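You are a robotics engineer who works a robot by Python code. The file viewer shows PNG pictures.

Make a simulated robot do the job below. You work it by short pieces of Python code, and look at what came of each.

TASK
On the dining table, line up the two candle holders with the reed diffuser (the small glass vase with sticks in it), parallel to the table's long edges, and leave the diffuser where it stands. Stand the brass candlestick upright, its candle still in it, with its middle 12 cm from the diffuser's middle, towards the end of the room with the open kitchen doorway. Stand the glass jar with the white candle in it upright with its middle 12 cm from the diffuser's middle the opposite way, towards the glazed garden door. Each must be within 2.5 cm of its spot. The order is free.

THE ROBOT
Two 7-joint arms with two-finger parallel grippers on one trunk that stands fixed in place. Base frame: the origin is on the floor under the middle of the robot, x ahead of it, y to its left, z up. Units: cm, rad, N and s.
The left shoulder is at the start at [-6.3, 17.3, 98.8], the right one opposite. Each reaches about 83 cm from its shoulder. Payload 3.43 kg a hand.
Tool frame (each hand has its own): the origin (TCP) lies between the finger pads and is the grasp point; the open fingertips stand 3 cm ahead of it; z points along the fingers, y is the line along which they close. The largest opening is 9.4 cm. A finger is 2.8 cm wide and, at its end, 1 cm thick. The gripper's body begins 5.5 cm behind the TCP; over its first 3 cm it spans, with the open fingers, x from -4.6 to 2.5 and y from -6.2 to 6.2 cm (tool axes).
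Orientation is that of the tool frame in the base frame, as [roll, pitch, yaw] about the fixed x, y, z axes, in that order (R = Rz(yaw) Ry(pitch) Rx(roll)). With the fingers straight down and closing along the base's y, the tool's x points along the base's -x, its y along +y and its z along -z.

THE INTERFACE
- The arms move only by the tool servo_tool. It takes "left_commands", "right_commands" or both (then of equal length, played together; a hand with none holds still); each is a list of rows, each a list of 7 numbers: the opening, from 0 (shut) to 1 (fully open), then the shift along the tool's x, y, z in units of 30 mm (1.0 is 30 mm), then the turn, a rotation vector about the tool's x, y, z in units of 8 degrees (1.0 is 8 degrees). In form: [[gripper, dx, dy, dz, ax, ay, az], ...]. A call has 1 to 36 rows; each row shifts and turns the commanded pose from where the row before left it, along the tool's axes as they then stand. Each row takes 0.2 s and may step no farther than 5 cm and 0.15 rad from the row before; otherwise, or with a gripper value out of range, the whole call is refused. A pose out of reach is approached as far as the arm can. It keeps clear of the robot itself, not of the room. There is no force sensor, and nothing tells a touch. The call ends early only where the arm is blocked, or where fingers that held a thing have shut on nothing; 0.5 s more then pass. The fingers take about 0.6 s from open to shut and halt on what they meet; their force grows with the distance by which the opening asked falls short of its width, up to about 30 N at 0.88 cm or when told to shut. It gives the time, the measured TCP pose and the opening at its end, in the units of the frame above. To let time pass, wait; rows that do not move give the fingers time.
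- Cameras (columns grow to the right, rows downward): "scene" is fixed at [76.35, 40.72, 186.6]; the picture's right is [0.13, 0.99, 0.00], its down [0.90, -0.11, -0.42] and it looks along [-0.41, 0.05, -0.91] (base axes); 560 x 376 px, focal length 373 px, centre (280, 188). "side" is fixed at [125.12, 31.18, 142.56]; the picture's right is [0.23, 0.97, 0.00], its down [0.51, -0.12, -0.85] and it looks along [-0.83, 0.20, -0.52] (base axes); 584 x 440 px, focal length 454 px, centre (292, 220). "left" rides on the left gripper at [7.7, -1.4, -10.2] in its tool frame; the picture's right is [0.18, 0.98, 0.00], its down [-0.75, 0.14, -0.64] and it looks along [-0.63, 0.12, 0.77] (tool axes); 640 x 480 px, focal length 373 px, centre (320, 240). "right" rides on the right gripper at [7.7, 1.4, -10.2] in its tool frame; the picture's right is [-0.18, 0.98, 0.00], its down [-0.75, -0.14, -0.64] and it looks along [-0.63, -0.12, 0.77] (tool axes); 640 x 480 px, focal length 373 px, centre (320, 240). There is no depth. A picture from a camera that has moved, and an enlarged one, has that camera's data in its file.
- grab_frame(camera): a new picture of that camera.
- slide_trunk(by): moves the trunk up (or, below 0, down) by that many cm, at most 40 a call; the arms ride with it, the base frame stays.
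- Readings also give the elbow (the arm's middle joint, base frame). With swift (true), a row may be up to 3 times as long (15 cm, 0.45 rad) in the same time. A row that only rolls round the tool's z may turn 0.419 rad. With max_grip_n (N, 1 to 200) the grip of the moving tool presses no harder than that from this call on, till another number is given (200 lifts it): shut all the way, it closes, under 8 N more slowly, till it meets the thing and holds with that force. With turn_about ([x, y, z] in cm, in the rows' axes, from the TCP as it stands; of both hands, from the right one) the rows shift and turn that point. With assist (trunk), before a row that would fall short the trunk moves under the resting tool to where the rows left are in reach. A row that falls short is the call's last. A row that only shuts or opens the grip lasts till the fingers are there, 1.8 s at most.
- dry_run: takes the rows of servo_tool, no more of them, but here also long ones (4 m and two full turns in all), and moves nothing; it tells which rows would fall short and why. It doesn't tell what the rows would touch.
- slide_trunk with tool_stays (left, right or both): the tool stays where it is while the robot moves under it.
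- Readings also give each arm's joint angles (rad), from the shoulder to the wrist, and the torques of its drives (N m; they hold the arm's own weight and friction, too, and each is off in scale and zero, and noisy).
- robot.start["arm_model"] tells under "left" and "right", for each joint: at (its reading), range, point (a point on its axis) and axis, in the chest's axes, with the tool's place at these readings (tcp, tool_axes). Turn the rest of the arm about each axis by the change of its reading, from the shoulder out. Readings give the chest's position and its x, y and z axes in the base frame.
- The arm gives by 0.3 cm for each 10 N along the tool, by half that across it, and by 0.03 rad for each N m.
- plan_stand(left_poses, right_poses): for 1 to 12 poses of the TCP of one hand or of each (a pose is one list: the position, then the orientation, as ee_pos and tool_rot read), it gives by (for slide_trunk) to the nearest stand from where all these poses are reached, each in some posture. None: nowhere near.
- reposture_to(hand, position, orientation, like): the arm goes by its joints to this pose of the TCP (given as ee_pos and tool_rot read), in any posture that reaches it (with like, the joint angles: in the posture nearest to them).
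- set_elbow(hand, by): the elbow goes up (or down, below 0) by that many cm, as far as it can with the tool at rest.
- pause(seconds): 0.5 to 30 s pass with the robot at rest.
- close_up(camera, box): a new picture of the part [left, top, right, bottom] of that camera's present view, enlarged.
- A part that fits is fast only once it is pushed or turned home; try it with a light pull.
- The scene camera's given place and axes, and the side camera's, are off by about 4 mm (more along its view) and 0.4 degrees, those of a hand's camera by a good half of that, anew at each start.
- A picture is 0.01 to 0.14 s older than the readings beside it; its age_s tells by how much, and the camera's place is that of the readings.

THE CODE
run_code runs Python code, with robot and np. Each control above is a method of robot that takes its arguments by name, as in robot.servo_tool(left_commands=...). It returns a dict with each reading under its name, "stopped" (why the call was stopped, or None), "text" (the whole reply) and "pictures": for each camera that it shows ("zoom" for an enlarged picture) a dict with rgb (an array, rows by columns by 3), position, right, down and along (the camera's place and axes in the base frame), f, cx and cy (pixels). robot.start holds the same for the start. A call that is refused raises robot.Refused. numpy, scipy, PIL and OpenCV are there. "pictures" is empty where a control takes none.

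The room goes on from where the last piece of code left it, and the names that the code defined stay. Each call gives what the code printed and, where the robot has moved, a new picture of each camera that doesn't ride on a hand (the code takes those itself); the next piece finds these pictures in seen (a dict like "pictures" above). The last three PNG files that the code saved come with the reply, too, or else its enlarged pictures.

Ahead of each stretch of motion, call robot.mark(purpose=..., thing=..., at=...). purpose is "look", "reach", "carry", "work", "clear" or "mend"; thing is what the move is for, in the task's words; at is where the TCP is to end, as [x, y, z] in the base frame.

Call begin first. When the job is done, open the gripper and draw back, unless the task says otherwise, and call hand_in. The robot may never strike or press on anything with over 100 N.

Request:
begin()

```text
The code runs in /workdir/runs/start0.
time: 0.0
left_ee_pos: [28.08, 40.77, 104.84]
left_tool_rot: [3.142, 0.0, 3.141]
left_gripper_width: 9.39
left_joint angles: [0.302, -0.031, -0.058, 1.543, -0.274, 1.363, -0.367]
left_joint torques: [-2.13, -12.31, 2.72, -4.09, -0.05, 0.09, -0.1]
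left_elbow: [0.63, 29.35, 128.19]
right_ee_pos: [29.13, 5.47, 108.55]
right_tool_rot: [3.141, -0.001, 3.141]
right_gripper_width: 9.41
right_joint angles: [-0.901, 0.391, -0.093, 1.405, -0.318, 1.501, 0.831]
right_joint torques: [-3.58, -13.94, 2.64, -8.46, -0.03, 0.0, 0.02]
right_elbow: [8.22, -15.9, 127.9]
trunk travel left (down, up): [-26.6, 7.0]
chest position: [-9.28, -0.07, 99.23]
chest axes: [[0.9881, 0.0002, -0.1538], [-0.0002, 1.0, 0.0], [0.1538, 0.0, 0.9881]]
at 0 s; pictures: scene, side
```

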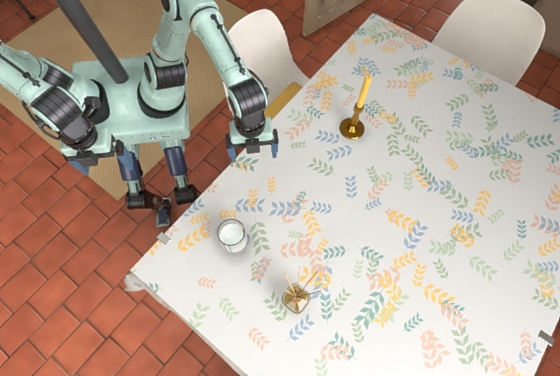

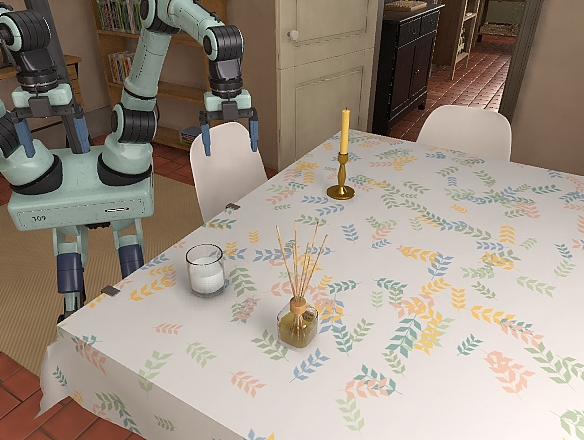

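```python
from PIL import Image
import json
print(robot.start.keys())
print(robot.start['arm_model'])
for k,v in robot.start['pictures'].items():
    print(k,{a:b for a,b in v.items() if a!='rgb'}, v['rgb'].shape)
def save(p,name,scale=1):
    im=Image.fromarray(np.asarray(p['rgb']).astype(np.uint8))
    if scale!=1: im=im.resize((int(im.width*scale),int(im.height*scale)),Image.LANCZOS)
    im.save(name)
L0=robot.grab_frame(camera='left')['pictures']['left']
R0=robot.grab_frame(camera='right')['pictures']['right']
save(L0,'L0.png');save(R0,'R0.png')
r=robot.close_up(camera='side',box=[0,0,584,440])
print(r['text'])
z=r['pictures']['zoom']; print({a:b for a,b in z.items() if a!='rgb'}, z['rgb'].shape)
save(z,'side_full.png')
```

```text
dict_keys(['stopped', 'text', 'time', 'left_ee_pos', 'left_tool_rot', 'left_gripper_width', 'left_joint angles', 'left_joint torques', 'left_elbow', 'right_ee_pos', 'right_tool_rot', 'right_gripper_width', 'right_joint angles', 'right_joint torques', 'right_elbow', 'trunk travel left (down, up)', 'chest position', 'chest axes', 'pictures', 'arm_model'])
{'left': {'at': [0.30194, -0.03229, -0.0576, 1.54287, -0.27402, 1.3624, -0.36634], 'range': [[-2.25147, 2.25147], [-1.46608, 2.05949], [-2.56563, 2.56563], [0.03491, 2.56563], [-2.86234, 2.86234], [-2.00713, 2.00713], [-3.00197, 3.00197]], 'point': [[3.0, 11.92, -14.85], [3.0, 17.34, 0.0], [2.7, 20.57, 9.11], [5.33, 29.32, 30.06], [14.02, 33.8, 32.8], [32.93, 40.9, 31.5], [34.01, 40.9, 24.59]], 'axis': [[0.0, 0.3429, 0.9394], [-0.2974, 0.8969, -0.3274], [0.0308, -0.3337, -0.9422], [-0.3518, 0.8787, -0.3227], [-0.9344, -0.3506, 0.064], [-0.3541, 0.9336, -0.0551], [-0.1538, 0.0, 0.9881]], 'slides': [False, False, False, False, False, False, False], 'tcp': [36.08, 40.9, 11.25], 'tool_axes': [[-0.9881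, -0.0002, -0.1538], [-0.0002, 1.0, 0.0], [0.1538, 0.0, -0.9881]]}, 'right': {'at': [-0.90024, 0.39078, -0.09285, 1.40429, -0.31748, 1.50029, 0.8313], 'range': [[-2.25147, 2.25147], [-1.46608, 2.05949], [-2.56563, 2.56563], [0.03491, 2.56563], [-2.86234, 2.86234], [-2.00713, 2.00713], [-3.00197, 3.00197]], 'point': [[3.0, -11.92, -14.85], [3.0, -17.34, 0.0], [5.29, -17.7, 9.39], [12.92, -15.85, 30.85], [19.8, -9.41, 34.64], [33.46, 5.51, 35.33], [34.53, 5.51, 28.41]], 'axis': [[0.0, 0.3429, -0.9394], [-0.7835, 0.5837, 0.2131], [0.2367, -0.0367, 0.9709], [-0.7269, 0.6564, 0.202], [0.675, 0.737, 0.034], [-0.7301, 0.6739, -0.1137], [0.154, 0.0001, -0.9881]], 'slides': [False, False, False, False, False, False, False], 'tcp': [36.61, 5.51, 15.07], 'tool_axes': [[-0.9881, -0.0001, -0.154], [-0.0001, 1.0, 0.0001], [0.154, 0.0001, -0.9881]]}}
scene {'position': array([ 76.35,  40.72, 186.6 ]), 'right': array([0.1259, 0.992 , 0.    ]), 'down': array([ 0.9011, -0.1143, -0.4184]), 'along': array([-0.415 ,  0.0527, -0.9083]), 'f': 372.7, 'cx': 280.0, 'cy': 188.0, 'age_s': 0.07} (376, 560, 3)
right {'position': array([ 21.7 ,   6.96, 118.7 ]), 'right': array([ 1.839e-01,  9.830e-01, -1.000e-04]), 'down': array([ 0.7535, -0.1409,  0.6422]), 'along': array([ 0.6312, -0.1181, -0.7665]), 'f': 373.1, 'cx': 320.0, 'cy': 240.0, 'age_s': 0.039} (480, 640, 3)
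left {'position': array([ 20.43,  39.51, 115.04]), 'right': array([-0.1838,  0.9829, -0.0022]), 'down': array([0.7533, 0.1423, 0.6422]), 'along': array([ 0.6315,  0.1163, -0.7665]), 'f': 373.1, 'cx': 320.0, 'cy': 240.0, 'age_s': 0.039} (480, 640, 3)
side {'position': array([125.12,  31.18, 142.56]), 'right': array([0.2334, 0.9724, 0.    ]), 'down': array([ 0.506 , -0.1214, -0.854 ]), 'along': array([-0.8304,  0.1993, -0.5203]), 'f': 453.9, 'cx': 292.0, 'cy': 220.0, 'age_s': 0.062} (440, 584, 3)
1.00 times; it has an f, cx and cy of its own
{'position': array([125.12,  31.18, 142.56]), 'right': array([0.2334, 0.9724, 0.    ]), 'down': array([ 0.506 , -0.1214, -0.854 ]), 'along': array([-0.8304,  0.1993, -0.5203]), 'f': 453.9, 'cx': 292.0, 'cy': 220.0, 'age_s': 0.062} (440, 584, 3)
at 0 s; pictures: L0.png, R0.png, side_full.png
```

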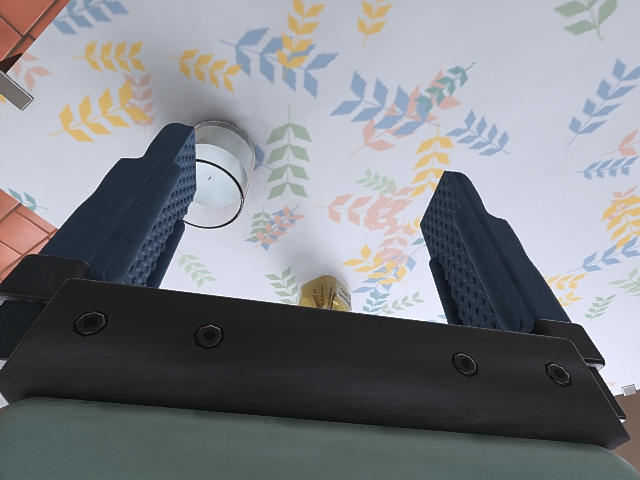

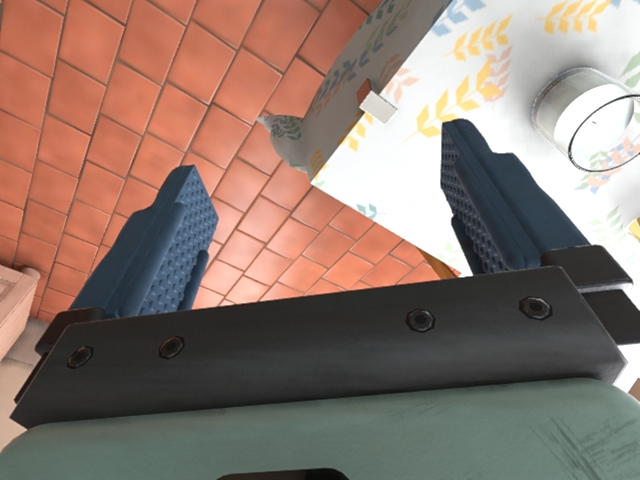

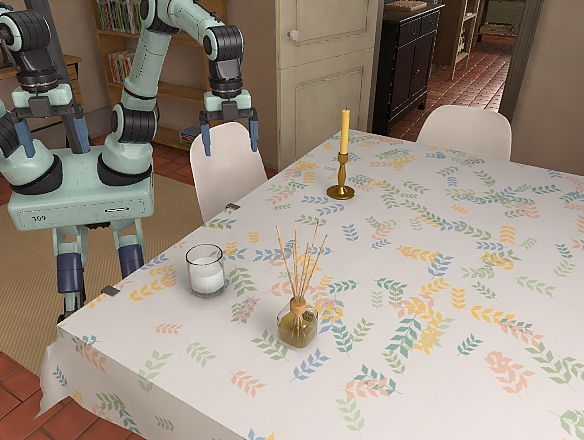

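```python
Z={}
def zoom(cam,box,name):
    r=robot.close_up(camera=cam,box=box)
    z=r['pictures']['zoom']; Z[name]=z; save(z,name+'.png'); print(name,r['text'],z['rgb'].shape,z['f'],z['cx'],z['cy'])
    return z
zoom('side',[290,100,400,210],'s_cs')
zoom('side',[165,232,255,307],'s_jar')
zoom('side',[225,210,385,360],'s_dif')
```

```text
s_cs 4.00 times; it has an f, cx and cy of its own (440, 584, 3) 1815.5 80.0 480.0
s_jar 5.87 times; it has an f, cx and cy of its own (440, 584, 3) 2662.8 773.1 -70.4
s_dif 2.93 times; it has an f, cx and cy of its own (440, 584, 3) 1331.4 253.9 29.3
at 0 s; pictures: s_cs.png, s_jar.png, s_dif.png
```

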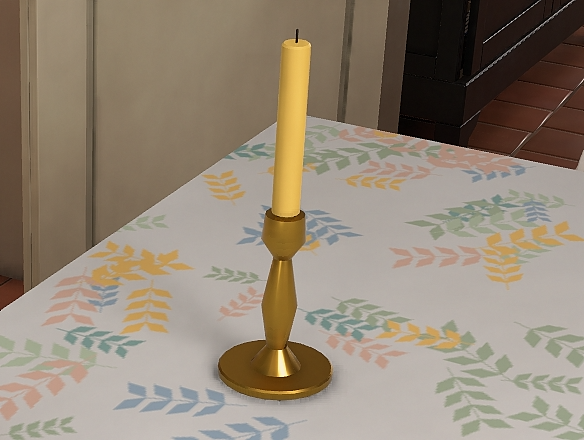

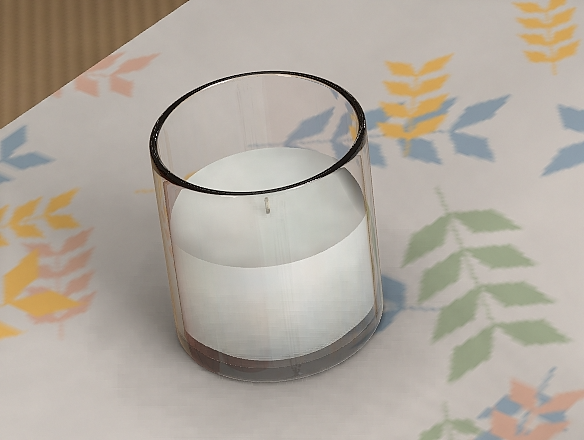

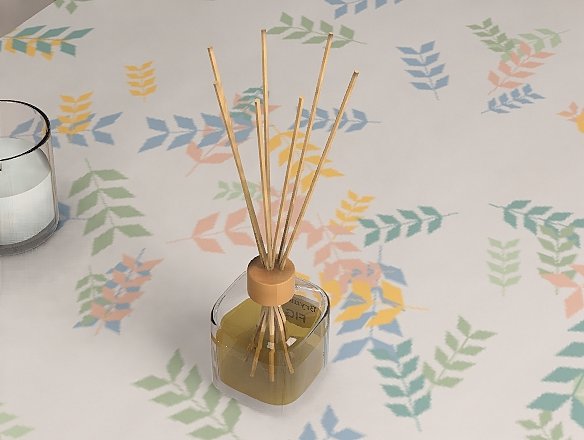

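```python
zoom('scene',[305,65,405,150],'c_cs')
zoom('scene',[190,205,283,268],'c_jar')
zoom('scene',[255,258,348,321],'c_dif')
```

```text
c_cs 4.42 times; it has an f, cx and cy of its own (376, 560, 3) 1648.7 -51.8 544.1
c_jar 5.97 times; it has an f, cx and cy of its own (376, 560, 3) 2224.4 539.6 -101.5
c_dif 5.97 times; it has an f, cx and cy of its own (376, 560, 3) 2224.4 151.7 -417.8
at 0 s; pictures: c_cs.png, c_jar.png, c_dif.png
```

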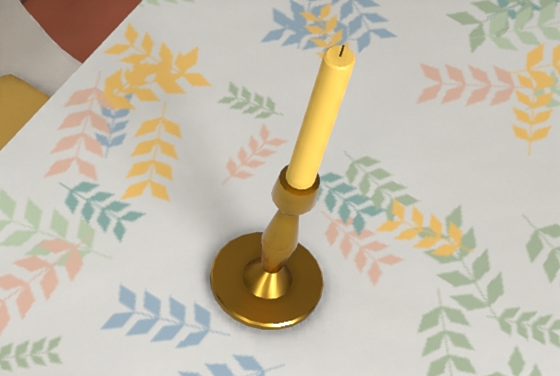

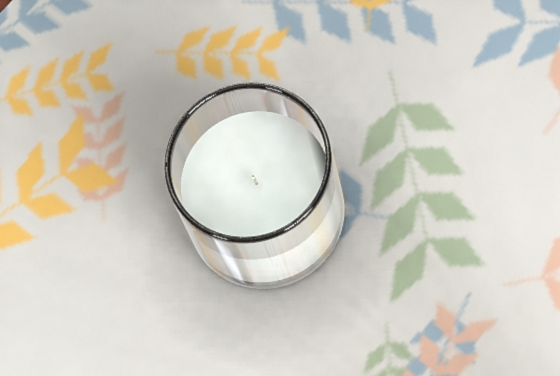

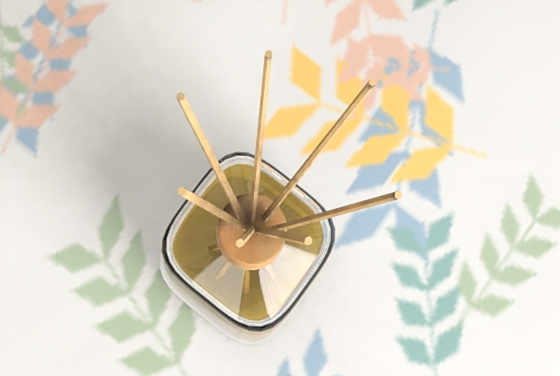

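```python
P0=robot.start['pictures']
def ray(p,u,v):
    d=np.array(p['along'])+np.array(p['right'])*(u-p['cx'])/p['f']+np.array(p['down'])*(v-p['cy'])/p['f']
    return np.array(p['position'],float),d/np.linalg.norm(d)
def tri(*obs):
    A=np.zeros((3,3));b=np.zeros(3);rs=[]
    for p,u,v in obs:
        o,d=ray(p,u,v);M=np.eye(3)-np.outer(d,d);A+=M;b+=M@o;rs.append((o,M))
    x=np.linalg.solve(A,b)
    return np.round(x,2),[round(float(np.linalg.norm(M@(x-o))),2) for o,M in rs]
def onz(p,u,v,z):
    o,d=ray(p,u,v);return o+d*(z-o[2])/d[2]
def proj(p,x):
    q=np.array(x)-p['position'];a=q@p['along']
    return np.stack([p['cx']+p['f']*(q@p['right'])/a,p['cy']+p['f']*(q@p['down'])/a],-1)
print('wick tip',tri((Z['s_cs'],297,29),(Z['c_cs'],344,45)))
print('candle top',tri((Z['s_cs'],296.5,43),(Z['c_cs'],340,56)))
print('cup top',tri((Z['s_cs'],285.5,213),(Z['c_cs'],298.5,180)))
print('cs base top',tri((Z['s_cs'],275,366),(Z['c_cs'],266.5,278)))
print('jar rim',tri((Z['s_jar'],258,133),(Z['c_jar'],247.5,162.5)))
print('jar wick',tri((Z['s_jar'],268,213),(Z['c_jar'],256,184)))
print('jar rim4',tri((Z['s_jar'],258,133),(Z['c_jar'],247.5,162.5),(L0,208,193)))
print('dif cap',tri((Z['s_dif'],271,268),(Z['c_dif'],252,227)))
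for a,b in [((210,47),(181,96)),((264,30),(268,53)),((331,34),(372,84)),((356,72),(399,195)),((302,98),(309,241)),((257,101),(240,242)),((216,84),(181,190))]:
    print('stick',tri((Z['s_dif'],*a),(Z['c_dif'],*b)))
print('leaf tips',tri((Z['s_jar'],438,186),(Z['c_jar'],392,72),(L0,289,106)))
print('corner near',tri((P0['side'],57,325),(P0['scene'],131,271),(R0,311,183)))
print('corner far',tri((P0['side'],349,128),(P0['scene'],374,13)))
zoom('scene',[100,170,260,300],'c_corner')
zoom('side',[20,250,200,400],'s_corner')
zoom('scene',[280,0,440,130],'c_far')
```

```text
wick tip (array([  6.05,  75.52, 103.03]), [0.0, 0.0])
candle top (array([  6.08,  75.5 , 102.03]), [0.04, 0.04])
cup top (array([ 6.23, 75.33, 89.14]), [0.13, 0.13])
cs base top (array([ 5.93, 75.37, 76.12]), [0.14, 0.14])
jar rim (array([41.69, 31.18, 84.22]), [0.2, 0.2])
jar wick (array([41.55, 31.17, 80.37]), [0.21, 0.21])
jar rim4 (array([41.85, 31.57, 84.31]), [0.2, 0.6, 0.79])
dif cap (array([61.73, 47.3 , 84.66]), [0.22, 0.22])
stick (array([ 58.72,  44.25, 100.12]), [0.15, 0.15])
stick (array([ 57.49,  47.87, 100.06]), [0.18, 0.18])
stick (array([ 59.23,  51.65, 100.27]), [0.15, 0.15])
stick (array([ 63.48,  51.94, 100.18]), [0.13, 0.13])
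stick (array([64.67, 48.36, 99.71]), [0.15, 0.15])
stick (array([64.38, 45.77, 99.72]), [0.16, 0.16])
stick (array([62.2 , 43.83, 99.77]), [0.19, 0.19])
leaf tips (array([35.06, 38.47, 75.87]), [0.18, 0.42, 0.42])
corner near (array([47.22,  0.36, 75.74]), [0.23, 0.51, 0.62])
corner far (array([-49.29,  97.13,  75.56]), [0.79, 0.79])
c_corner 2.89 times; it has an f, cx and cy of its own (376, 560, 3) 1078.0 569.2 52.1
s_corner 2.93 times; it has an f, cx and cy of its own (440, 584, 3) 1331.4 825.9 -88.0
c_far 2.89 times; it has an f, cx and cy of its own (376, 560, 3) 1078.0 48.6 543.8
at 0 s; pictures: c_corner.png, s_corner.png, c_far.png
```

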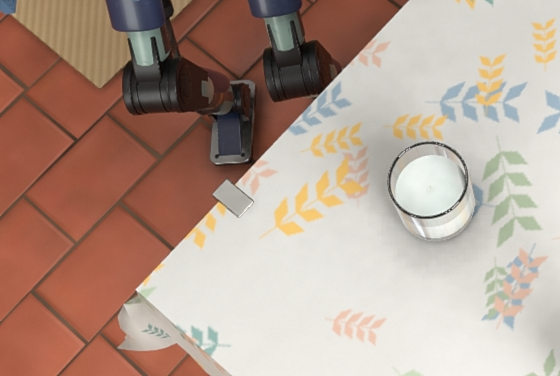

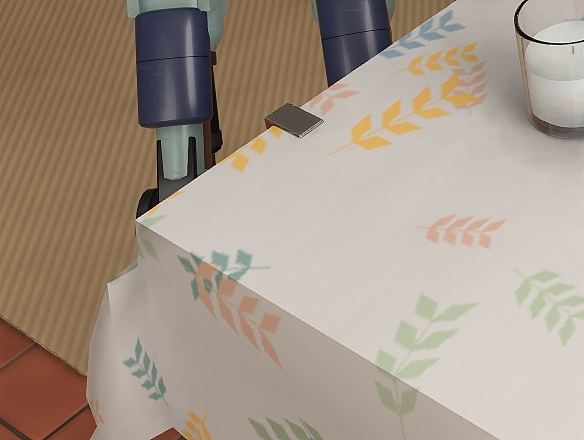

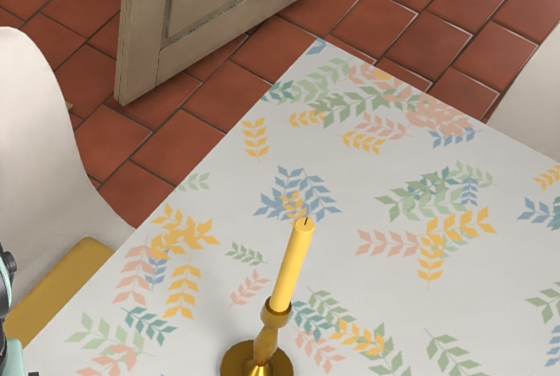

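```python
print(tri((Z['c_corner'],135,289),(Z['s_corner'],136,219)))
print(tri((Z['c_far'],318,37),(Z['s_cs'],287,113)))
for zt in (75,75.5):
    a=onz(Z['c_corner'],135,289,zt);b=onz(Z['c_far'],318,37,zt)
    print(a,b,np.linalg.norm(b-a),np.degrees(np.arctan2(*(b-a)[1::-1])))
    a2=onz(Z['s_corner'],136,219,zt);b2=onz(Z['s_cs'],275,122,zt)
    print(a2,b2,np.degrees(np.arctan2(*(b2-a2)[1::-1])))
    c=onz(Z['s_corner'],520,440,zt);print('short',np.degrees(np.arctan2(*(c-a2)[1::-1])))
    u=(b-a)/np.linalg.norm(b-a);n=np.array([u[1],-u[0],0])
    for q in [(559,314),(528,375)]:
        e=onz(P0['scene'],*q,zt);print('other edge',e,(e-a)@n,(e-a)@u)
zoom('side',[360,0,584,168],'s_door')
zoom('scene',[440,280,560,376],'c_other')
zoom('right',[480,40,640,200],'r_jar')
```

```text
(array([46.5 , -0.44, 75.08]), [0.3, 0.3])
(array([-49.72,  95.91,  75.48]), [0.14, 0.14])
[46.48365491 -0.78261282 75.        ] [-50.2387389   96.29181061  75.        ] 137.03526972496215 134.8959230116366
[46.49676435 -0.14692794 75.        ] [-48.64915739  94.09082914  75.        ] 135.27475231019847
short 45.870564959369105
other edge [ 74.63687205 121.1613922   75.        ] 106.01411904233667 66.51278492710158
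other edge [ 88.41561725 106.13349605  75.        ] 105.16783804775139 46.14184262003171
[46.6174647  -0.59666921 75.5       ] [-49.67158505  96.04283297  75.5       ] 136.421312423327 134.89592301163657
[47.07864146  0.08491729 75.5       ] [-47.36312159  93.62523686  75.5       ] 135.27475231019844
short 45.87056495936912
other edge [ 74.64454735 120.8009917   75.5       ] 105.5391453907133 66.21478857886187
other edge [ 88.36155982 105.84042483  75.5       ] 104.69665597764497 45.93511393445808
s_door 2.61 times; it has an f, cx and cy of its own (440, 584, 3) 1183.3 -177.3 573.6
c_other 3.92 times; it has an f, cx and cy of its own (376, 560, 3) 1459.8 -536.7 -360.3
r_jar 3.00 times; it has an f, cx and cy of its own (480, 640, 3) 1119.4 -320.0 600.0
at 0 s; pictures: s_door.png, c_other.png, r_jar.png
```

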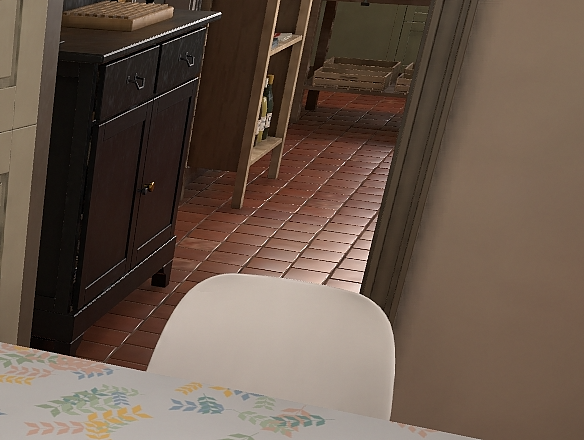

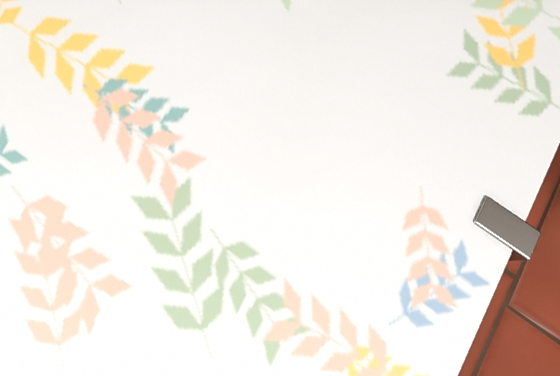

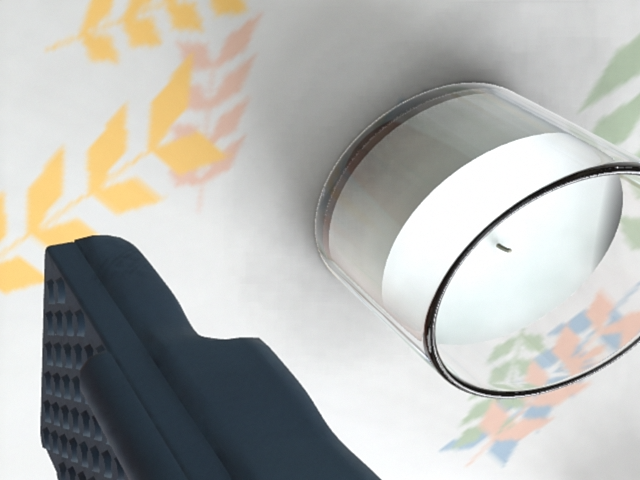

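```python
from scipy.spatial.transform import Rotation as Rot, Slerp
def Rtool(yaw,tilt,flip=False):
    y,t=np.radians([yaw,tilt])
    z=np.array([np.cos(y)*np.cos(t),np.sin(y)*np.cos(t),-np.sin(t)])
    x=np.array([np.cos(y)*np.sin(t),np.sin(y)*np.sin(t),np.cos(t)])
    if flip:x=-x
    return np.stack([x,np.cross(z,x),z],1)
def rpy(R): return Rot.from_matrix(R).as_euler('xyz')
def pose(p,R): return [float(a) for a in list(p)+list(rpy(R))]
for flip in (False,True):
  for yaw in (15,30,45):
    for tilt in (15,30,45,60,90):
        r=robot.plan_stand(left_poses=[pose([70.2,38.8,82],Rtool(yaw,tilt,flip))])
        print(flip,yaw,tilt,r['text'])
print(r)
```

```text
False 15 15 by: None
False 15 30 by: None
False 15 45 by: None
False 15 60 by: None
False 15 90 by: None
False 30 15 by: None
False 30 30 by: None
False 30 45 by: None
False 30 60 by: None
False 30 90 by: None
False 45 15 by: None
False 45 30 by: None
False 45 45 by: None
False 45 60 by: None
False 45 90 by: None
True 15 15 by: None
True 15 30 by: None
True 15 45 by: None
True 15 60 by: None
True 15 90 by: None
True 30 15 by: None
True 30 30 by: None
True 30 45 by: None
True 30 60 by: None
True 30 90 by: None
True 45 15 by: None
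True 45 30 by: None
True 45 45 by: None
True 45 60 by: None
True 45 90 by: None
{'stopped': None, 'text': 'by: None', 'by': None, 'pictures': {}}
at 0 s; pictures: scene, side
```

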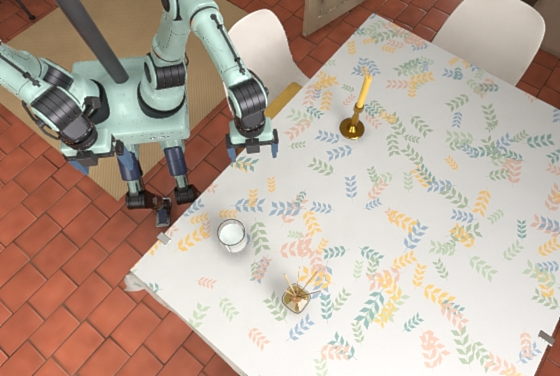

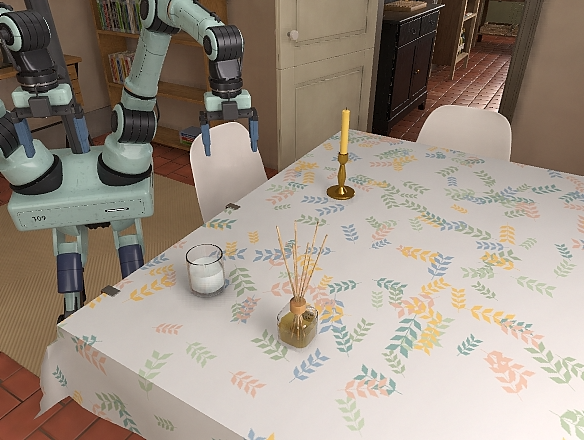

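```python
import time
t0=time.time()
print(robot.plan_stand(left_poses=[list(robot.start['left_ee_pos'])+list(robot.start['left_tool_rot'])])['text'])
for tilt in (0,10,20,30,45,60,90):
    out=[]
    for back in (0,2,4,6,8,12,16,24):
        p=np.array([70.2,38.8,82])-back*np.array([np.cos(.27),np.sin(.27),0])
        out.append(robot.plan_stand(left_poses=[pose(p,Rtool(16,tilt))])['by'])
    print(tilt,out,time.time()-t0)
```

```text
by: 0.0
code7:9: UserWarning: Gimbal lock detected. Setting third angle to zero since it is not possible to uniquely determine all angles.
  out.append(robot.plan_stand(left_poses=[pose(p,Rtool(16,tilt))])['by'])
0 [None, -20.0, -20.0, -20.0, -20.0, 0.0, 0.0, 0.0] 1.3460838794708252
10 [None, 0.0, 0.0, 0.0, 0.0, 0.0, 0.0, 0.0] 2.683267116546631
20 [None, 0.0, 0.0, 0.0, 0.0, 0.0, 0.0, 0.0] 4.011979103088379
30 [None, None, 0.0, 0.0, 0.0, 0.0, 0.0, 0.0] 5.325772047042847
45 [None, None, None, 0.0, 0.0, 0.0, 0.0, 0.0] 6.557621479034424
60 [None, None, None, None, None, 0.0, 0.0, 0.0] 7.754708290100098
90 [None, None, None, None, None, None, None, 0.0] 8.98959469795227
at 0 s; pictures: scene, side
```

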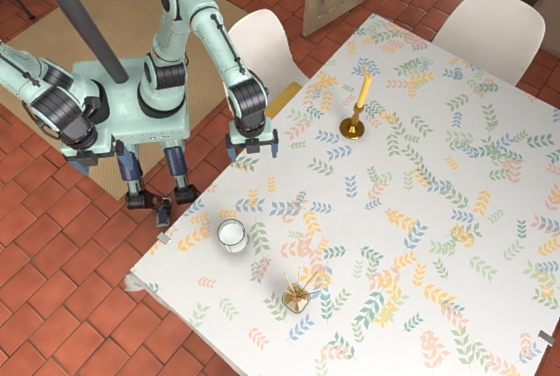

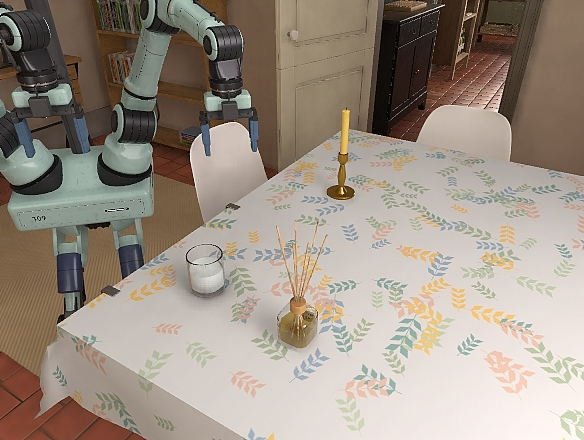

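```python
import warnings; warnings.filterwarnings('ignore')
AM=robot.start['arm_model']
def fk(q,hand='left',chest=None,full=False):
    m=AM[hand]; cp,ca=chest if chest is not None else CH
    R=np.eye(3);t=np.zeros(3);pts=[];axs=[]
    for i in range(7):
        a=np.array(m['axis'][i]);a=a/np.linalg.norm(a);p=np.array(m['point'][i])
        pts.append(R@p+t);axs.append(R@a)
        Ri=Rot.from_rotvec(a*(q[i]-m['at'][i])).as_matrix()
        t=R@(p-Ri@p)+t;R=R@Ri
    C=np.array(ca).T
    P=C@(R@np.array(m['tcp'])+t)+cp; RR=C@R@np.array(m['tool_axes']).T
    if full: return P,RR,np.array(pts)@C.T+cp,np.array(axs)@C.T
    return P,RR
S=robot.start
CH=(np.array(S['chest position']),np.array(S['chest axes']))
P,RR,pts,axs=fk(S['left_joint angles'],full=True);print(P,RR.round(3),pts.round(1))
print(np.linalg.norm(pts[3]-pts[1]),np.linalg.norm(pts[5]-pts[3]),np.linalg.norm(P-pts[5]))
SH=pts[1]
for yaw,tilt in ((16,5),(16,10),(16,15),(16,20),(25,10),(25,15),(35,12),(5,12)):
    out=[]
    for back in (0,0.4,0.8,1.2,1.6,2,2.5,3):
        R=Rtool(yaw,tilt)
        p=np.array([70.2,38.8,82])-back*np.array([np.cos(.27),np.sin(.27),0])
        out.append((robot.plan_stand(left_poses=[pose(p,R)])['by'],round(float(np.linalg.norm(p-20.5*R[:,2]-SH)),1)))
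    print(yaw,tilt,out)
```

```text
[ 28.08529492  40.83509003 104.73900805] [[-1.     0.    -0.002]
 [ 0.     1.    -0.001]
 [ 0.002 -0.001 -1.   ]] [[ -8.6  11.9  84.1]
 [ -6.3  17.3  98.8]
 [ -5.2  20.5 107.8]
 [  0.6  29.3 128.1]
 [  9.7  33.7 129.5]
 [ 28.1  40.8 125.2]
 [ 28.1  40.8 118.2]]
32.442677014098365 29.965439178081795 20.493494675763387
16 5 [(None, 60.9), (None, 60.6), (-20.0, 60.2), (-20.0, 59.8), (-20.0, 59.4), (0.0, 59.0), (0.0, 58.5), (0.0, 58.0)]
16 10 [(None, 60.8), (None, 60.4), (None, 60.0), (-20.0, 59.6), (0.0, 59.2), (0.0, 58.8), (0.0, 58.3), (0.0, 57.8)]
16 15 [(None, 60.8), (None, 60.4), (None, 60.0), (None, 59.6), (0.0, 59.2), (0.0, 58.8), (0.0, 58.3), (0.0, 57.8)]
16 20 [(None, 61.0), (None, 60.6), (None, 60.2), (None, 59.8), (None, 59.4), (0.0, 59.0), (0.0, 58.5), (0.0, 58.1)]
25 10 [(None, 61.1), (None, 60.7), (None, 60.3), (None, 59.9), (-20.0, 59.5), (0.0, 59.2), (0.0, 58.7), (0.0, 58.2)]
25 15 [(None, 61.1), (None, 60.7), (None, 60.3), (None, 59.9), (None, 59.5), (0.0, 59.2), (0.0, 58.7), (0.0, 58.2)]
35 12 [(None, 62.2), (None, 61.8), (None, 61.4), (None, 61.0), (None, 60.6), (None, 60.2), (None, 59.8), (0.0, 59.3)]
5 12 [(None, 61.2), (None, 60.8), (None, 60.4), (None, 60.0), (None, 59.6), (0.0, 59.2), (0.0, 58.8), (0.0, 58.3)]
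at 0 s; pictures: scene, side
```

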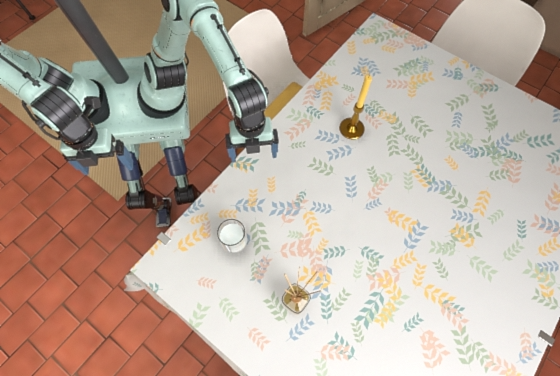

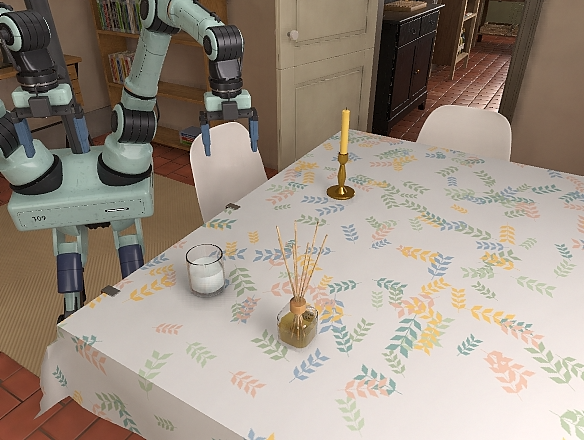

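```python
def rows_from(p0,R0_,poses):
    rows=[];p=np.array(p0,float);R=R0_
    for (p1,R1,g) in poses:
        d=R.T@(np.array(p1)-p)/3.0
        a=Rot.from_matrix(R.T@R1).as_rotvec()/np.radians(8)
        rows.append([float(g)]+[float(x) for x in d]+[float(x) for x in a]);p=np.array(p1,float);R=R1
    return rows
def cur(r): return np.array(r['left_ee_pos']),Rot.from_euler('xyz',r['left_tool_rot']).as_matrix()
p0,Rs=cur(S)
print(Rs.round(2))
for flip in (True,False):
  for yaw,tilt in ((16,15),(20,25),(30,20)):
    R=Rtool(yaw,tilt,flip);Rg=Rtool(16,tilt,flip)
    ps=[(np.array([41.7,31.3,82])-9*Rg[:,2],Rg,1),([41.7,31.3,82],Rg,1),([50,30,85],Rg,1),([66,36,85],R,1),([68,38,83],R,1),([69.2,38.5,82],R,1),([70.2,38.8,82],R,1),([71.2,39,82],R,1)]
    r=robot.dry_run(left_commands=rows_from(p0,Rs,ps));print(flip,yaw,tilt,r['text'],'\n')
print(r.keys())
```

```text
[[-1.  0. -0.]
 [ 0.  1. -0.]
 [ 0. -0. -1.]]
True 16 15 left hand would fall short: row 1 (row 1: joint 4 at its end (1 is at the shoulder); short by 6.2 cm and 0.349 rad; another posture of the arm reaches the last pose; with assist the robot looks for a place from which the rows are in reach) 

True 20 25 left hand would fall short: row 1, 2, 3, 4, 5, 6, 7, 8 (row 1: joint 4 at its end (1 is at the shoulder); short by 2.7 cm and 0.14 rad; the last pose is in reach with the trunk moved by 5.0 cm; with assist the robot looks for a place from which the rows are in reach) 

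True 30 20 left hand would fall short: row 1, 8 (row 1: joint 4 at its end (1 is at the shoulder); short by 4.7 cm and 0.244 rad; the last pose is in reach with the trunk moved by 5.0 cm; with assist the robot looks for a place from which the rows are in reach) 

False 16 15 left hand would fall short: row 1, 2, 3, 4, 5, 6, 7, 8 (row 1: joint 4 at its end (1 is at the shoulder); short by 6.1 cm and 0.733 rad; another posture of the arm reaches the last pose; with assist the robot looks for a place from which the rows are in reach) 

False 20 25 left hand would fall short: row 1, 2, 8 (row 1: joint 4 at its end (1 is at the shoulder); short by 3.8 cm and 0.489 rad; the last pose is in reach with the trunk moved by 5.0 cm; with assist the robot looks for a place from which the rows are in reach) 

False 30 20 left hand would fall short: row 1, 2, 3, 8 (row 1: joint 4 at its end (1 is at the shoulder); short by 5.3 cm and 0.663 rad; the last pose is in reach with the trunk moved by 5.0 cm; with assist the robot looks for a place from which the rows are in reach) 

dict_keys(['stopped', 'text', 'left hand would fall short', 'pictures'])
at 0 s; pictures: scene, side
```

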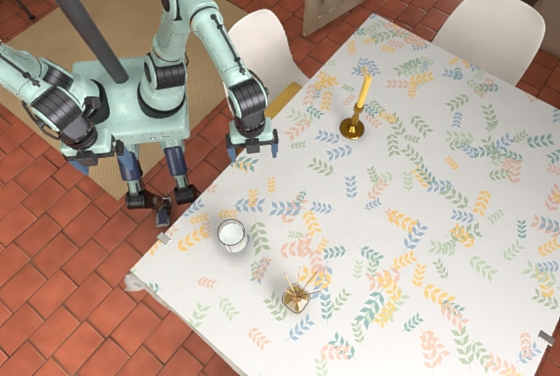

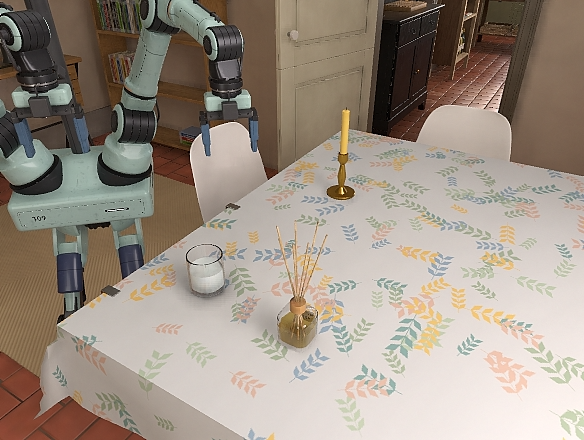

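```python
zoom('side',[140,10,340,170],'s_grip')
zoom('scene',[190,60,330,170],'c_grip')
zoom('scene',[190,0,350,120],'c_chair')
```

```text
s_grip 2.75 times; it has an f, cx and cy of its own (440, 584, 3) 1248.2 435.0 577.5
c_grip 3.42 times; it has an f, cx and cy of its own (376, 560, 3) 1274.0 348.4 437.5
c_chair 3.13 times; it has an f, cx and cy of its own (376, 560, 3) 1167.8 311.3 589.1
at 0 s; pictures: s_grip.png, c_grip.png, c_chair.png
```

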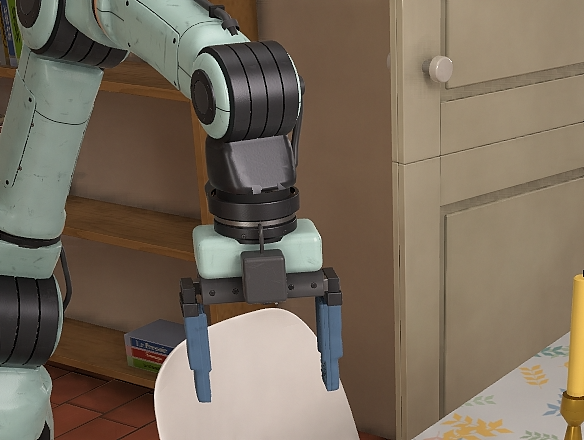

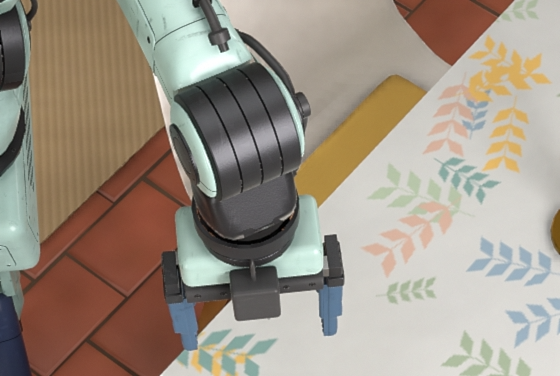

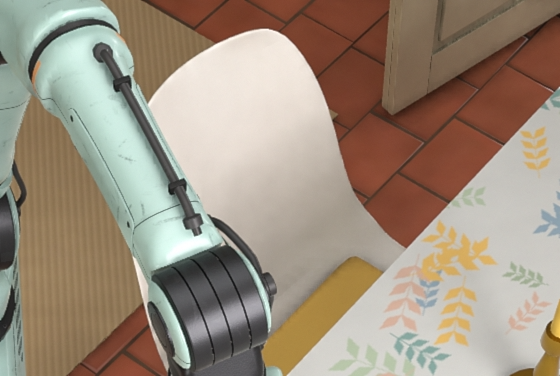

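```python
import cv2
from scipy.optimize import least_squares
print('chair',tri((Z['s_grip'],278,309),(Z['c_chair'],262,29)),tri((Z['s_grip'],165,365),(Z['c_chair'],152,97)))
# fingertip check
for s in(-1,1):
    print('tip',proj(Z['s_grip'],p0+Rs@np.array([0,s*5.2,3])),proj(Z['c_grip'],p0+Rs@np.array([0,s*5.2,3])))
# jar rim
for nm,pts in (('s_jar',[(150,147),(367,123),(270,71),(245,196)]),('c_jar',[(165,168),(331,160),(250,82),(245,243)])):
    Q=np.array([onz(Z[nm],*q,84.2)[:2] for q in pts])
    f=least_squares(lambda a:np.linalg.norm(Q-a[:2],axis=1)-a[2],[41,31,4]);print(nm,f.x,f.fun.round(2))
# diffuser shoulder outline
for q in [(237,152),(334,222),(262,331),(161,250),(297,180),(305,285),(205,300),(188,193)]:
    x=onz(Z['c_dif'],*q,81.5);print(x.round(1),np.linalg.norm(x[:2]-[61.7,47.1]).round(2))
print('dif shoulder',tri((Z['s_dif'],329,305),(Z['c_dif'],334,222)),tri((Z['s_dif'],212,320),(Z['c_dif'],162,255)))
# candlestick profile
c=np.array([6.05,75.4])
for z in np.arange(75,91,1.0): print(z,proj(Z['s_cs'],[*c,z]).round(0),end='; ')
print('px/cm',Z['s_cs']['f']/((np.array([*c,85])-Z['s_cs']['position'])@Z['s_cs']['along']))
zoom('side',[305,140,385,205],'s_cs2')
```

```text
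chair (array([-50.21,  50.15,  81.6 ]), [0.31, 0.31]) (array([-46.82,  34.19,  75.74]), [1.31, 1.31])
tip [211.46528518 396.7537869 ] [201.07835839 339.43045239]
tip [336.44752339 385.3570091 ] [337.00801532 324.51507765]
s_jar [41.60775877 31.41697676  4.00708369] [ 0.  0. -0. -0.]
c_jar [41.5916062  31.01063441  4.0123077 ] [-0.03 -0.03  0.03  0.03]
[57.8 47.1 81.5] 3.91
[61.5 51.1 81.5] 3.96
[65.8 47.1 81.5] 4.09
[61.7 43.  81.5] 4.09
[59.4 49.7 81.5] 3.44
[64.1 49.3 81.5] 3.23
[64.1 44.7 81.5] 3.42
[59.3 44.6 81.5] 3.45
dif shoulder (array([61.36, 51.42, 80.22]), [0.25, 0.25]) (array([61.95, 43.28, 81.22]), [0.25, 0.25])
75.0 [273. 379.]; 76.0 [274. 368.]; 77.0 [275. 357.]; 78.0 [275. 345.]; 79.0 [276. 334.]; 80.0 [277. 322.]; 81.0 [278. 310.]; 82.0 [278. 299.]; 83.0 [279. 287.]; 84.0 [280. 275.]; 85.0 [281. 263.]; 86.0 [281. 251.]; 87.0 [282. 239.]; 88.0 [283. 226.]; 89.0 [284. 214.]; 90.0 [284. 201.]; px/cm 13.190470643112711
s_cs2 6.77 times; it has an f, cx and cy of its own (440, 584, 3) 3072.5 -66.8 541.5
at 0 s; pictures: s_cs2.png
```

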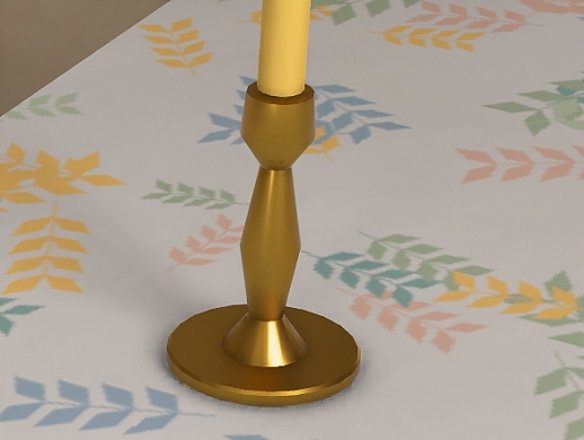

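```python
def rect(p,x0,x1,y0,y1,z=75.3,res=0.15):
    X,Y=np.meshgrid(np.arange(x0,x1,res),np.arange(y0,y1,res),indexing='ij')
    W=np.stack([X,Y,np.full_like(X,z)],-1)
    uv=(proj(p,W)-0.5).astype(np.float32)
    ok=((W-p['position'])@p['along']>1)
    uv[~ok]=-100
    im=cv2.remap(np.asarray(p['rgb']).astype(np.uint8),uv[...,0],uv[...,1],cv2.INTER_LINEAR)
    return im
zs=robot.close_up(camera='scene',box=[120,130,420,350])['pictures']['zoom']
zd=robot.close_up(camera='side',box=[100,170,420,410])['pictures']['zoom']
zs2=robot.close_up(camera='scene',box=[260,30,520,220])['pictures']['zoom']
zd2=robot.close_up(camera='side',box=[250,110,510,290])['pictures']['zoom']
def feat(im):
    f=im.astype(np.float32)+1
    s=f.sum(-1,keepdims=True)
    c=np.concatenate([(f[...,:1]-f[...,2:])/s,(f[...,1:2]-f[...,:1])/s,0.15*np.log(s)],-1)
    return cv2.GaussianBlur(c,(0,0),1.2)-cv2.GaussianBlur(c,(0,0),10)
def match(pa,pb,box,res=0.15,h=26,sr=16,th=0.8):
    A=rect(pa,*box);B=rect(pb,*box);fa,fb=feat(A),feat(B);out=[]
    for i in range(h+sr,A.shape[0]-h-sr,24):
        for j in range(h+sr,A.shape[1]-h-sr,24):
            if (A[i-h:i+h+1,j-h:j+h+1].sum(-1)<200).any() or (B[i-h:i+h+1,j-h:j+h+1].sum(-1)<200).any():continue
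            w=np.array([box[0]+i*res,box[2]+j*res,75.3])
            if w[0]+w[1]<54 or w[0]-w[1]>40: continue
            T=fa[i-h:i+h+1,j-h:j+h+1]
            if T.std()<0.004:continue
            m=cv2.matchTemplate(fb[i-h-sr:i+h+sr+1,j-h-sr:j+h+sr+1],T,cv2.TM_CCOEFF_NORMED)
            a,b=np.unravel_index(m.argmax(),m.shape)
            if m.max()<th or a in(0,2*sr) or b in(0,2*sr):continue
            da=0.5*(m[a-1,b]-m[a+1,b])/(m[a-1,b]-2*m[a,b]+m[a+1,b]);db=0.5*(m[a,b-1]-m[a,b+1])/(m[a,b-1]-2*m[a,b]+m[a,b+1])
            w2=w+np.array([a+da-sr,b+db-sr,0])*res
            out.append((proj(pa,w),proj(pb,w2),w2-w))
    return out
box=(10,90,0,90);M=[]
for (na,pa),(nb,pb),bx in [(('scene',zs),('side',zd),box),(('scene',zs),('left',L0),box),(('side',zd),('left',L0),box),(('scene',zs),('right',R0),box),(('side',zd),('right',R0),box),(('left',L0),('right',R0),box),(('scene',zs2),('side',zd2),(-35,45,45,120))]:
    o=match(pa,pb,bx);print(na,nb,len(o),np.median([x[2] for x in o],0).round(2) if o else None)
    M+=[(na,pa,a,nb,pb,b) for a,b,_ in o]
names=['scene','side','left','right']
def corr(p,d):
    B=np.stack([p['right'],p['down'],p['along']],1);B2=B@Rot.from_rotvec(d[3:]).as_matrix()
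    q=dict(p);q['position']=p['position']+B@d[:3];q['right'],q['down'],q['along']=B2.T;return q
tips=[('side',Z['s_grip'],p0+Rs@np.array([0,-5.2,3]),(204,400.5)),('side',Z['s_grip'],p0+Rs@np.array([0,5.2,3]),(332,388.5)),('scene',Z['c_grip'],p0+Rs@np.array([0,-5.2,3]),(190,342)),('scene',Z['c_grip'],p0+Rs@np.array([0,5.2,3]),(329.5,328))]
def resid(x):
    D={n:x[6*i:6*i+6] for i,n in enumerate(names)};r=[]
    cache={}
    def cc(n,p):
        if id(p) not in cache:cache[id(p)]=corr(p,D[n])
        return cache[id(p)]
    for na,pa,a,nb,pb,b in M: r+=list((onz(cc(na,pa),*a,x[24])-onz(cc(nb,pb),*b,x[24]))[:2]/0.08)
    for n,p,w,uv in tips: r+=list((proj(cc(n,p),w)-uv)/np.array([3,6]))
    for n in names:
        k=1 if n in('scene','side') else 0.55
        r+=list(D[n][:3]/(np.array([.3,.3,.5])*k))+list(D[n][3:]/(np.radians(.3)*k))
    return np.array(r)
x0=np.zeros(25);x0[24]=75.3
f=least_squares(resid,x0,loss='soft_l1',x_scale=np.r_[np.tile([1,1,1,.01,.01,.01],4),1])
D={n:f.x[6*i:6*i+6] for i,n in enumerate(names)};ZT=f.x[24]
print('table z',ZT,'rms',f.fun.std())
for n in names:print(n,D[n][:3].round(2),np.degrees(D[n][3:]).round(2))
C=lambda k:corr(Z[k],D['side' if k[0]=='s' else 'scene'])
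print('wick tip',tri((C('s_cs'),297,29),(C('c_cs'),344,45)))
print('cup top',tri((C('s_cs'),285.5,213),(C('c_cs'),298.5,180)))
print('cs base top',tri((C('s_cs'),275,366),(C('c_cs'),266.5,278)))
print('jar rim',tri((C('s_jar'),258,133),(C('c_jar'),247.5,162.5)))
print('jar wick',tri((C('s_jar'),268,213),(C('c_jar'),254,178),(corr(Z['r_jar'],D['right']),497,244)))
print('dif cap',tri((C('s_dif'),271,268),(C('c_dif'),252,227)))
a=tri((C('c_corner'),135,289),(C('s_corner'),136,219));b=tri((C('c_far'),318,37),(C('s_cs'),287,113));print(a,b,np.degrees(np.arctan2(*(b[0]-a[0])[1::-1])))
```

```text
scene side 106 [0.1  0.44 0.  ]
scene left 54 [0.83 0.97 0.  ]
side left 24 [0.74 0.51 0.  ]
scene right 5 [0.76 1.37 0.  ]
side right 3 [0.55 0.92 0.  ]
left right 1 [-0.06  0.61  0.  ]
scene side 185 [-0.21  0.36  0.  ]
table z 75.85939250660947 rms 1.3190058130369118
scene [ 0.04 -0.14  0.38] [-0.2   0.41 -0.16]
side [ 0.02 -0.42  0.34] [-0.12  0.26  0.05]
left [-0.02 -0.02  0.09] [0.02 0.03 0.05]
right [-0.08  0.06 -0.12] [-0.07 -0.04 -0.06]
wick tip (array([  6.6 ,  75.96, 103.23]), [0.03, 0.03])
cup top (array([ 6.83, 75.83, 89.44]), [0.04, 0.04])
cs base top (array([ 6.59, 75.91, 76.51]), [0.01, 0.01])
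jar rim (array([42.18, 31.91, 84.77]), [0.01, 0.01])
jar wick (array([41.99, 31.87, 81.08]), [0.15, 0.2, 0.12])
dif cap (array([61.97, 47.85, 85.15]), [0.01, 0.01])
(array([47.1 ,  0.75, 75.9 ]), [0.06, 0.06]) (array([-48.72,  96.48,  75.72]), [0.15, 0.15]) 135.02692048956783
at 0 s; pictures: 183_zoom.png, 184_zoom.png, 185_zoom.png
```

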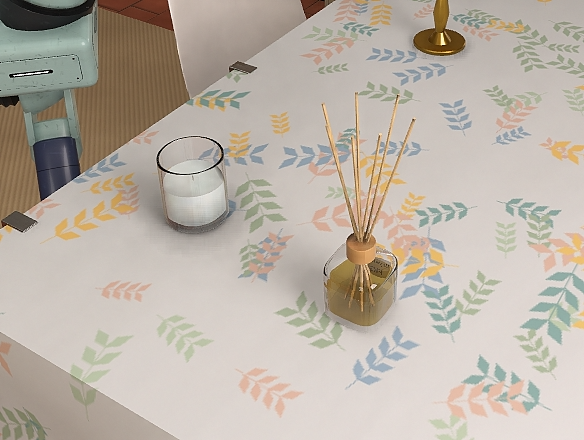

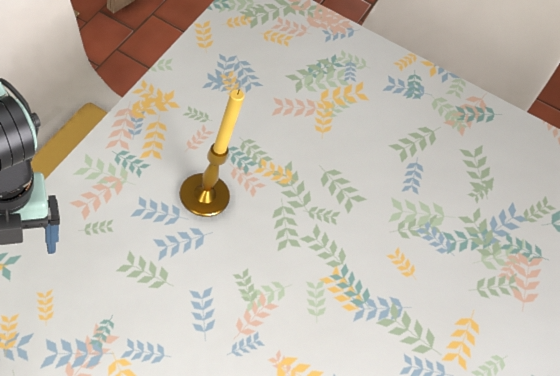

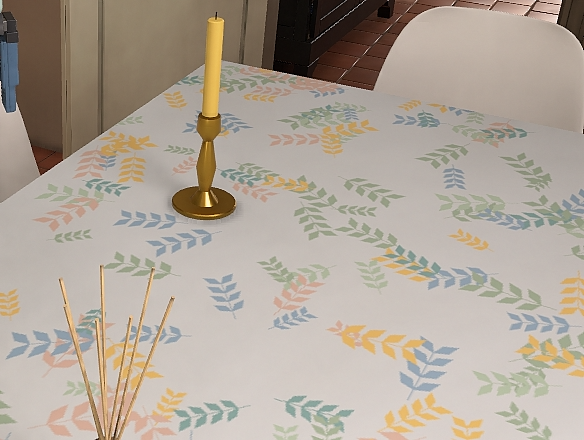

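```python
CS=np.array([6.65,75.9]);JAR=np.array([42.15,31.9]);DIF=np.array([61.97,47.85]);U=np.array([-1,1])/2**.5
CT=DIF+12*U;JT=DIF-12*U;print(CT,JT)
V=lambda xy,z:np.array([xy[0],xy[1],z],float)
up=np.array([0,0,1.])
def whole(y1,t1,y2,y3,t3,y4,zj=82.6):
    R1=Rtool(y1,t1);R2=Rtool(y2,t1);R3=Rtool(y3,t3);R4=Rtool(y4,t3)
    g=V(CS,87.8);c=V(CT,87.8);j=V(JAR,zj);t=V(JT,zj)
    return [(g-9*R1[:,2],R1,1),(g,R1,1),(g+4*up,R1,1),(c+4*up,R2,1),(c,R2,1),(c-8*R2[:,2],R2,1),(j-6*R3[:,2]+4*up,R3,1),(j,R3,1),(j+3*up,R3,1),(t-11*Rtool(y4,0)[:,2]+3*up,R4,1),(t+2*up,R4,1),(t,R4,1),(t-12*R4[:,2],R4,1)]
for a in [(80,25,38,0,20,30),(80,25,38,15,25,25),(65,25,30,-10,20,35),(95,25,45,0,20,30),(80,15,38,0,20,30),(80,30,38,30,20,30),(80,25,38,0,20,40)]:
    print(a,robot.dry_run(left_commands=rows_from(p0,Rs,whole(*a)))['text'],'\n')
RG=np.array(AM['left']['range'])
def ik(P,R,q0,w=0.02):
    def r(q):
        a,b=fk(q);return np.r_[a-P,20*Rot.from_matrix(b@R.T).as_rotvec(),w*(q-q0)]
    s=least_squares(r,np.clip(q0,RG[:,0]+1e-3,RG[:,1]-1e-3),bounds=(RG[:,0],RG[:,1]));return s.x,np.linalg.norm(s.fun[:6])
q=np.array(S['left_joint angles']);pp,RR=p0,Rs
for P,R,_ in whole(80,25,38,0,20,30):
    sl=Slerp([0,1],Rot.from_matrix([RR,R]))
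    for s in np.linspace(0,1,7)[1:]: q,e=ik(pp+(P-pp)*s,sl(s).as_matrix(),q,0.2)
    pp,RR=P,R;print(q.round(2),round(e,2),'elbow',fk(q,full=True)[2][3].round(0))
```

```text
[53.48471863 56.33528137] [70.45528137 39.36471863]
(80, 25, 38, 0, 20, 30) left hand would fall short: row 8, 10, 11, 12, 13 (row 8: joint 2, 5 at its end (1 is at the shoulder); short by 1.0 cm and 0.0 rad; another posture of the arm reaches the last pose; with assist the robot looks for a place from which the rows are in reach) 

(80, 25, 38, 15, 25, 25) left hand would fall short: row 8, 10, 11, 12, 13 (row 8: joint 2, 5 at its end (1 is at the shoulder); short by 1.2 cm and 0.017 rad; another posture of the arm reaches the last pose; with assist the robot looks for a place from which the rows are in reach) 

(65, 25, 30, -10, 20, 35) left hand would fall short: row 10, 11, 12, 13 (row 10: joint 2, 5 at its end (1 is at the shoulder); short by 10.5 cm and 0.436 rad; another posture of the arm reaches the last pose; with assist the robot looks for a place from which the rows are in reach) 

(95, 25, 45, 0, 20, 30) left hand would fall short: row 10, 11 (row 10: joint 5 at its end (1 is at the shoulder); short by 12.7 cm and 0.349 rad; another posture of the arm reaches the last pose; with assist the robot looks for a place from which the rows are in reach) 

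(80, 15, 38, 0, 20, 30) left hand would fall short: row 1, 2, 3, 4, 7, 8, 9, 10 (row 1: joint 5 at its end (1 is at the shoulder); short by 2.4 cm and 0.122 rad; another posture of the arm reaches the last pose; with assist the robot looks for a place from which the rows are in reach) 

(80, 30, 38, 30, 20, 30) left hand would fall short: row 10, 11, 12, 13 (row 10: joint 1, 5 at its end (1 is at the shoulder); short by 4.2 cm and 0.0 rad; another posture of the arm reaches the last pose; with assist the robot looks for a place from which the rows are in reach) 

(80, 25, 38, 0, 20, 40) left hand would fall short: row 8, 10, 11, 12, 13 (row 8: joint 2, 5 at its end (1 is at the shoulder); short by 1.0 cm and 0.0 rad; another posture of the arm reaches the last pose; with assist the robot looks for a place from which the rows are in reach) 

[ 2.25  0.19  1.06  2.23 -2.86  0.74 -0.28] 0.71 elbow [ -5.  35. 126.]
[ 2.08  0.52  0.98  1.91 -2.83  0.69 -0.58] 0.0 elbow [ -9.  42. 119.]
[ 2.15  0.4   1.02  1.92 -2.79  0.59 -0.55] 0.0 elbow [ -8.  40. 122.]
[ 0.99  0.74  0.88  1.34 -2.35  0.6  -1.44] 0.0 elbow [ 11.  42. 111.]
[ 1.    0.83  0.88  1.34 -2.48  0.62 -1.36] 0.0 elbow [ 11.  43. 108.]
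[ 1.16  0.62  0.99  1.73 -2.52  0.75 -1.18] 0.0 elbow [  7.  42. 114.]
[ 1.7   1.18  1.62  2.45 -2.86  0.77 -1.73] 0.0 elbow [ -6.  50. 100.]
[ 1.51  1.55  1.58  2.22 -2.86  0.79 -2.11] 0.0 elbow [-3. 48. 88.]
[ 1.51  1.48  1.64  2.25 -2.78  0.82 -2.09] 0.0 elbow [-2. 48. 90.]
[ 0.75  1.18  1.19  1.43 -2.79  1.09 -1.49] 0.0 elbow [19. 38. 99.]
[ 0.41  1.37  1.16  0.51 -2.64  0.6  -1.83] 0.0 elbow [24. 28. 96.]
[ 0.38  1.41  1.15  0.44 -2.67  0.56 -1.81] 0.0 elbow [24. 27. 94.]
[ 0.76  1.17  1.22  1.46 -2.78  1.11 -1.51] 0.0 elbow [18. 38. 99.]
at 0 s; pictures: scene, side
```

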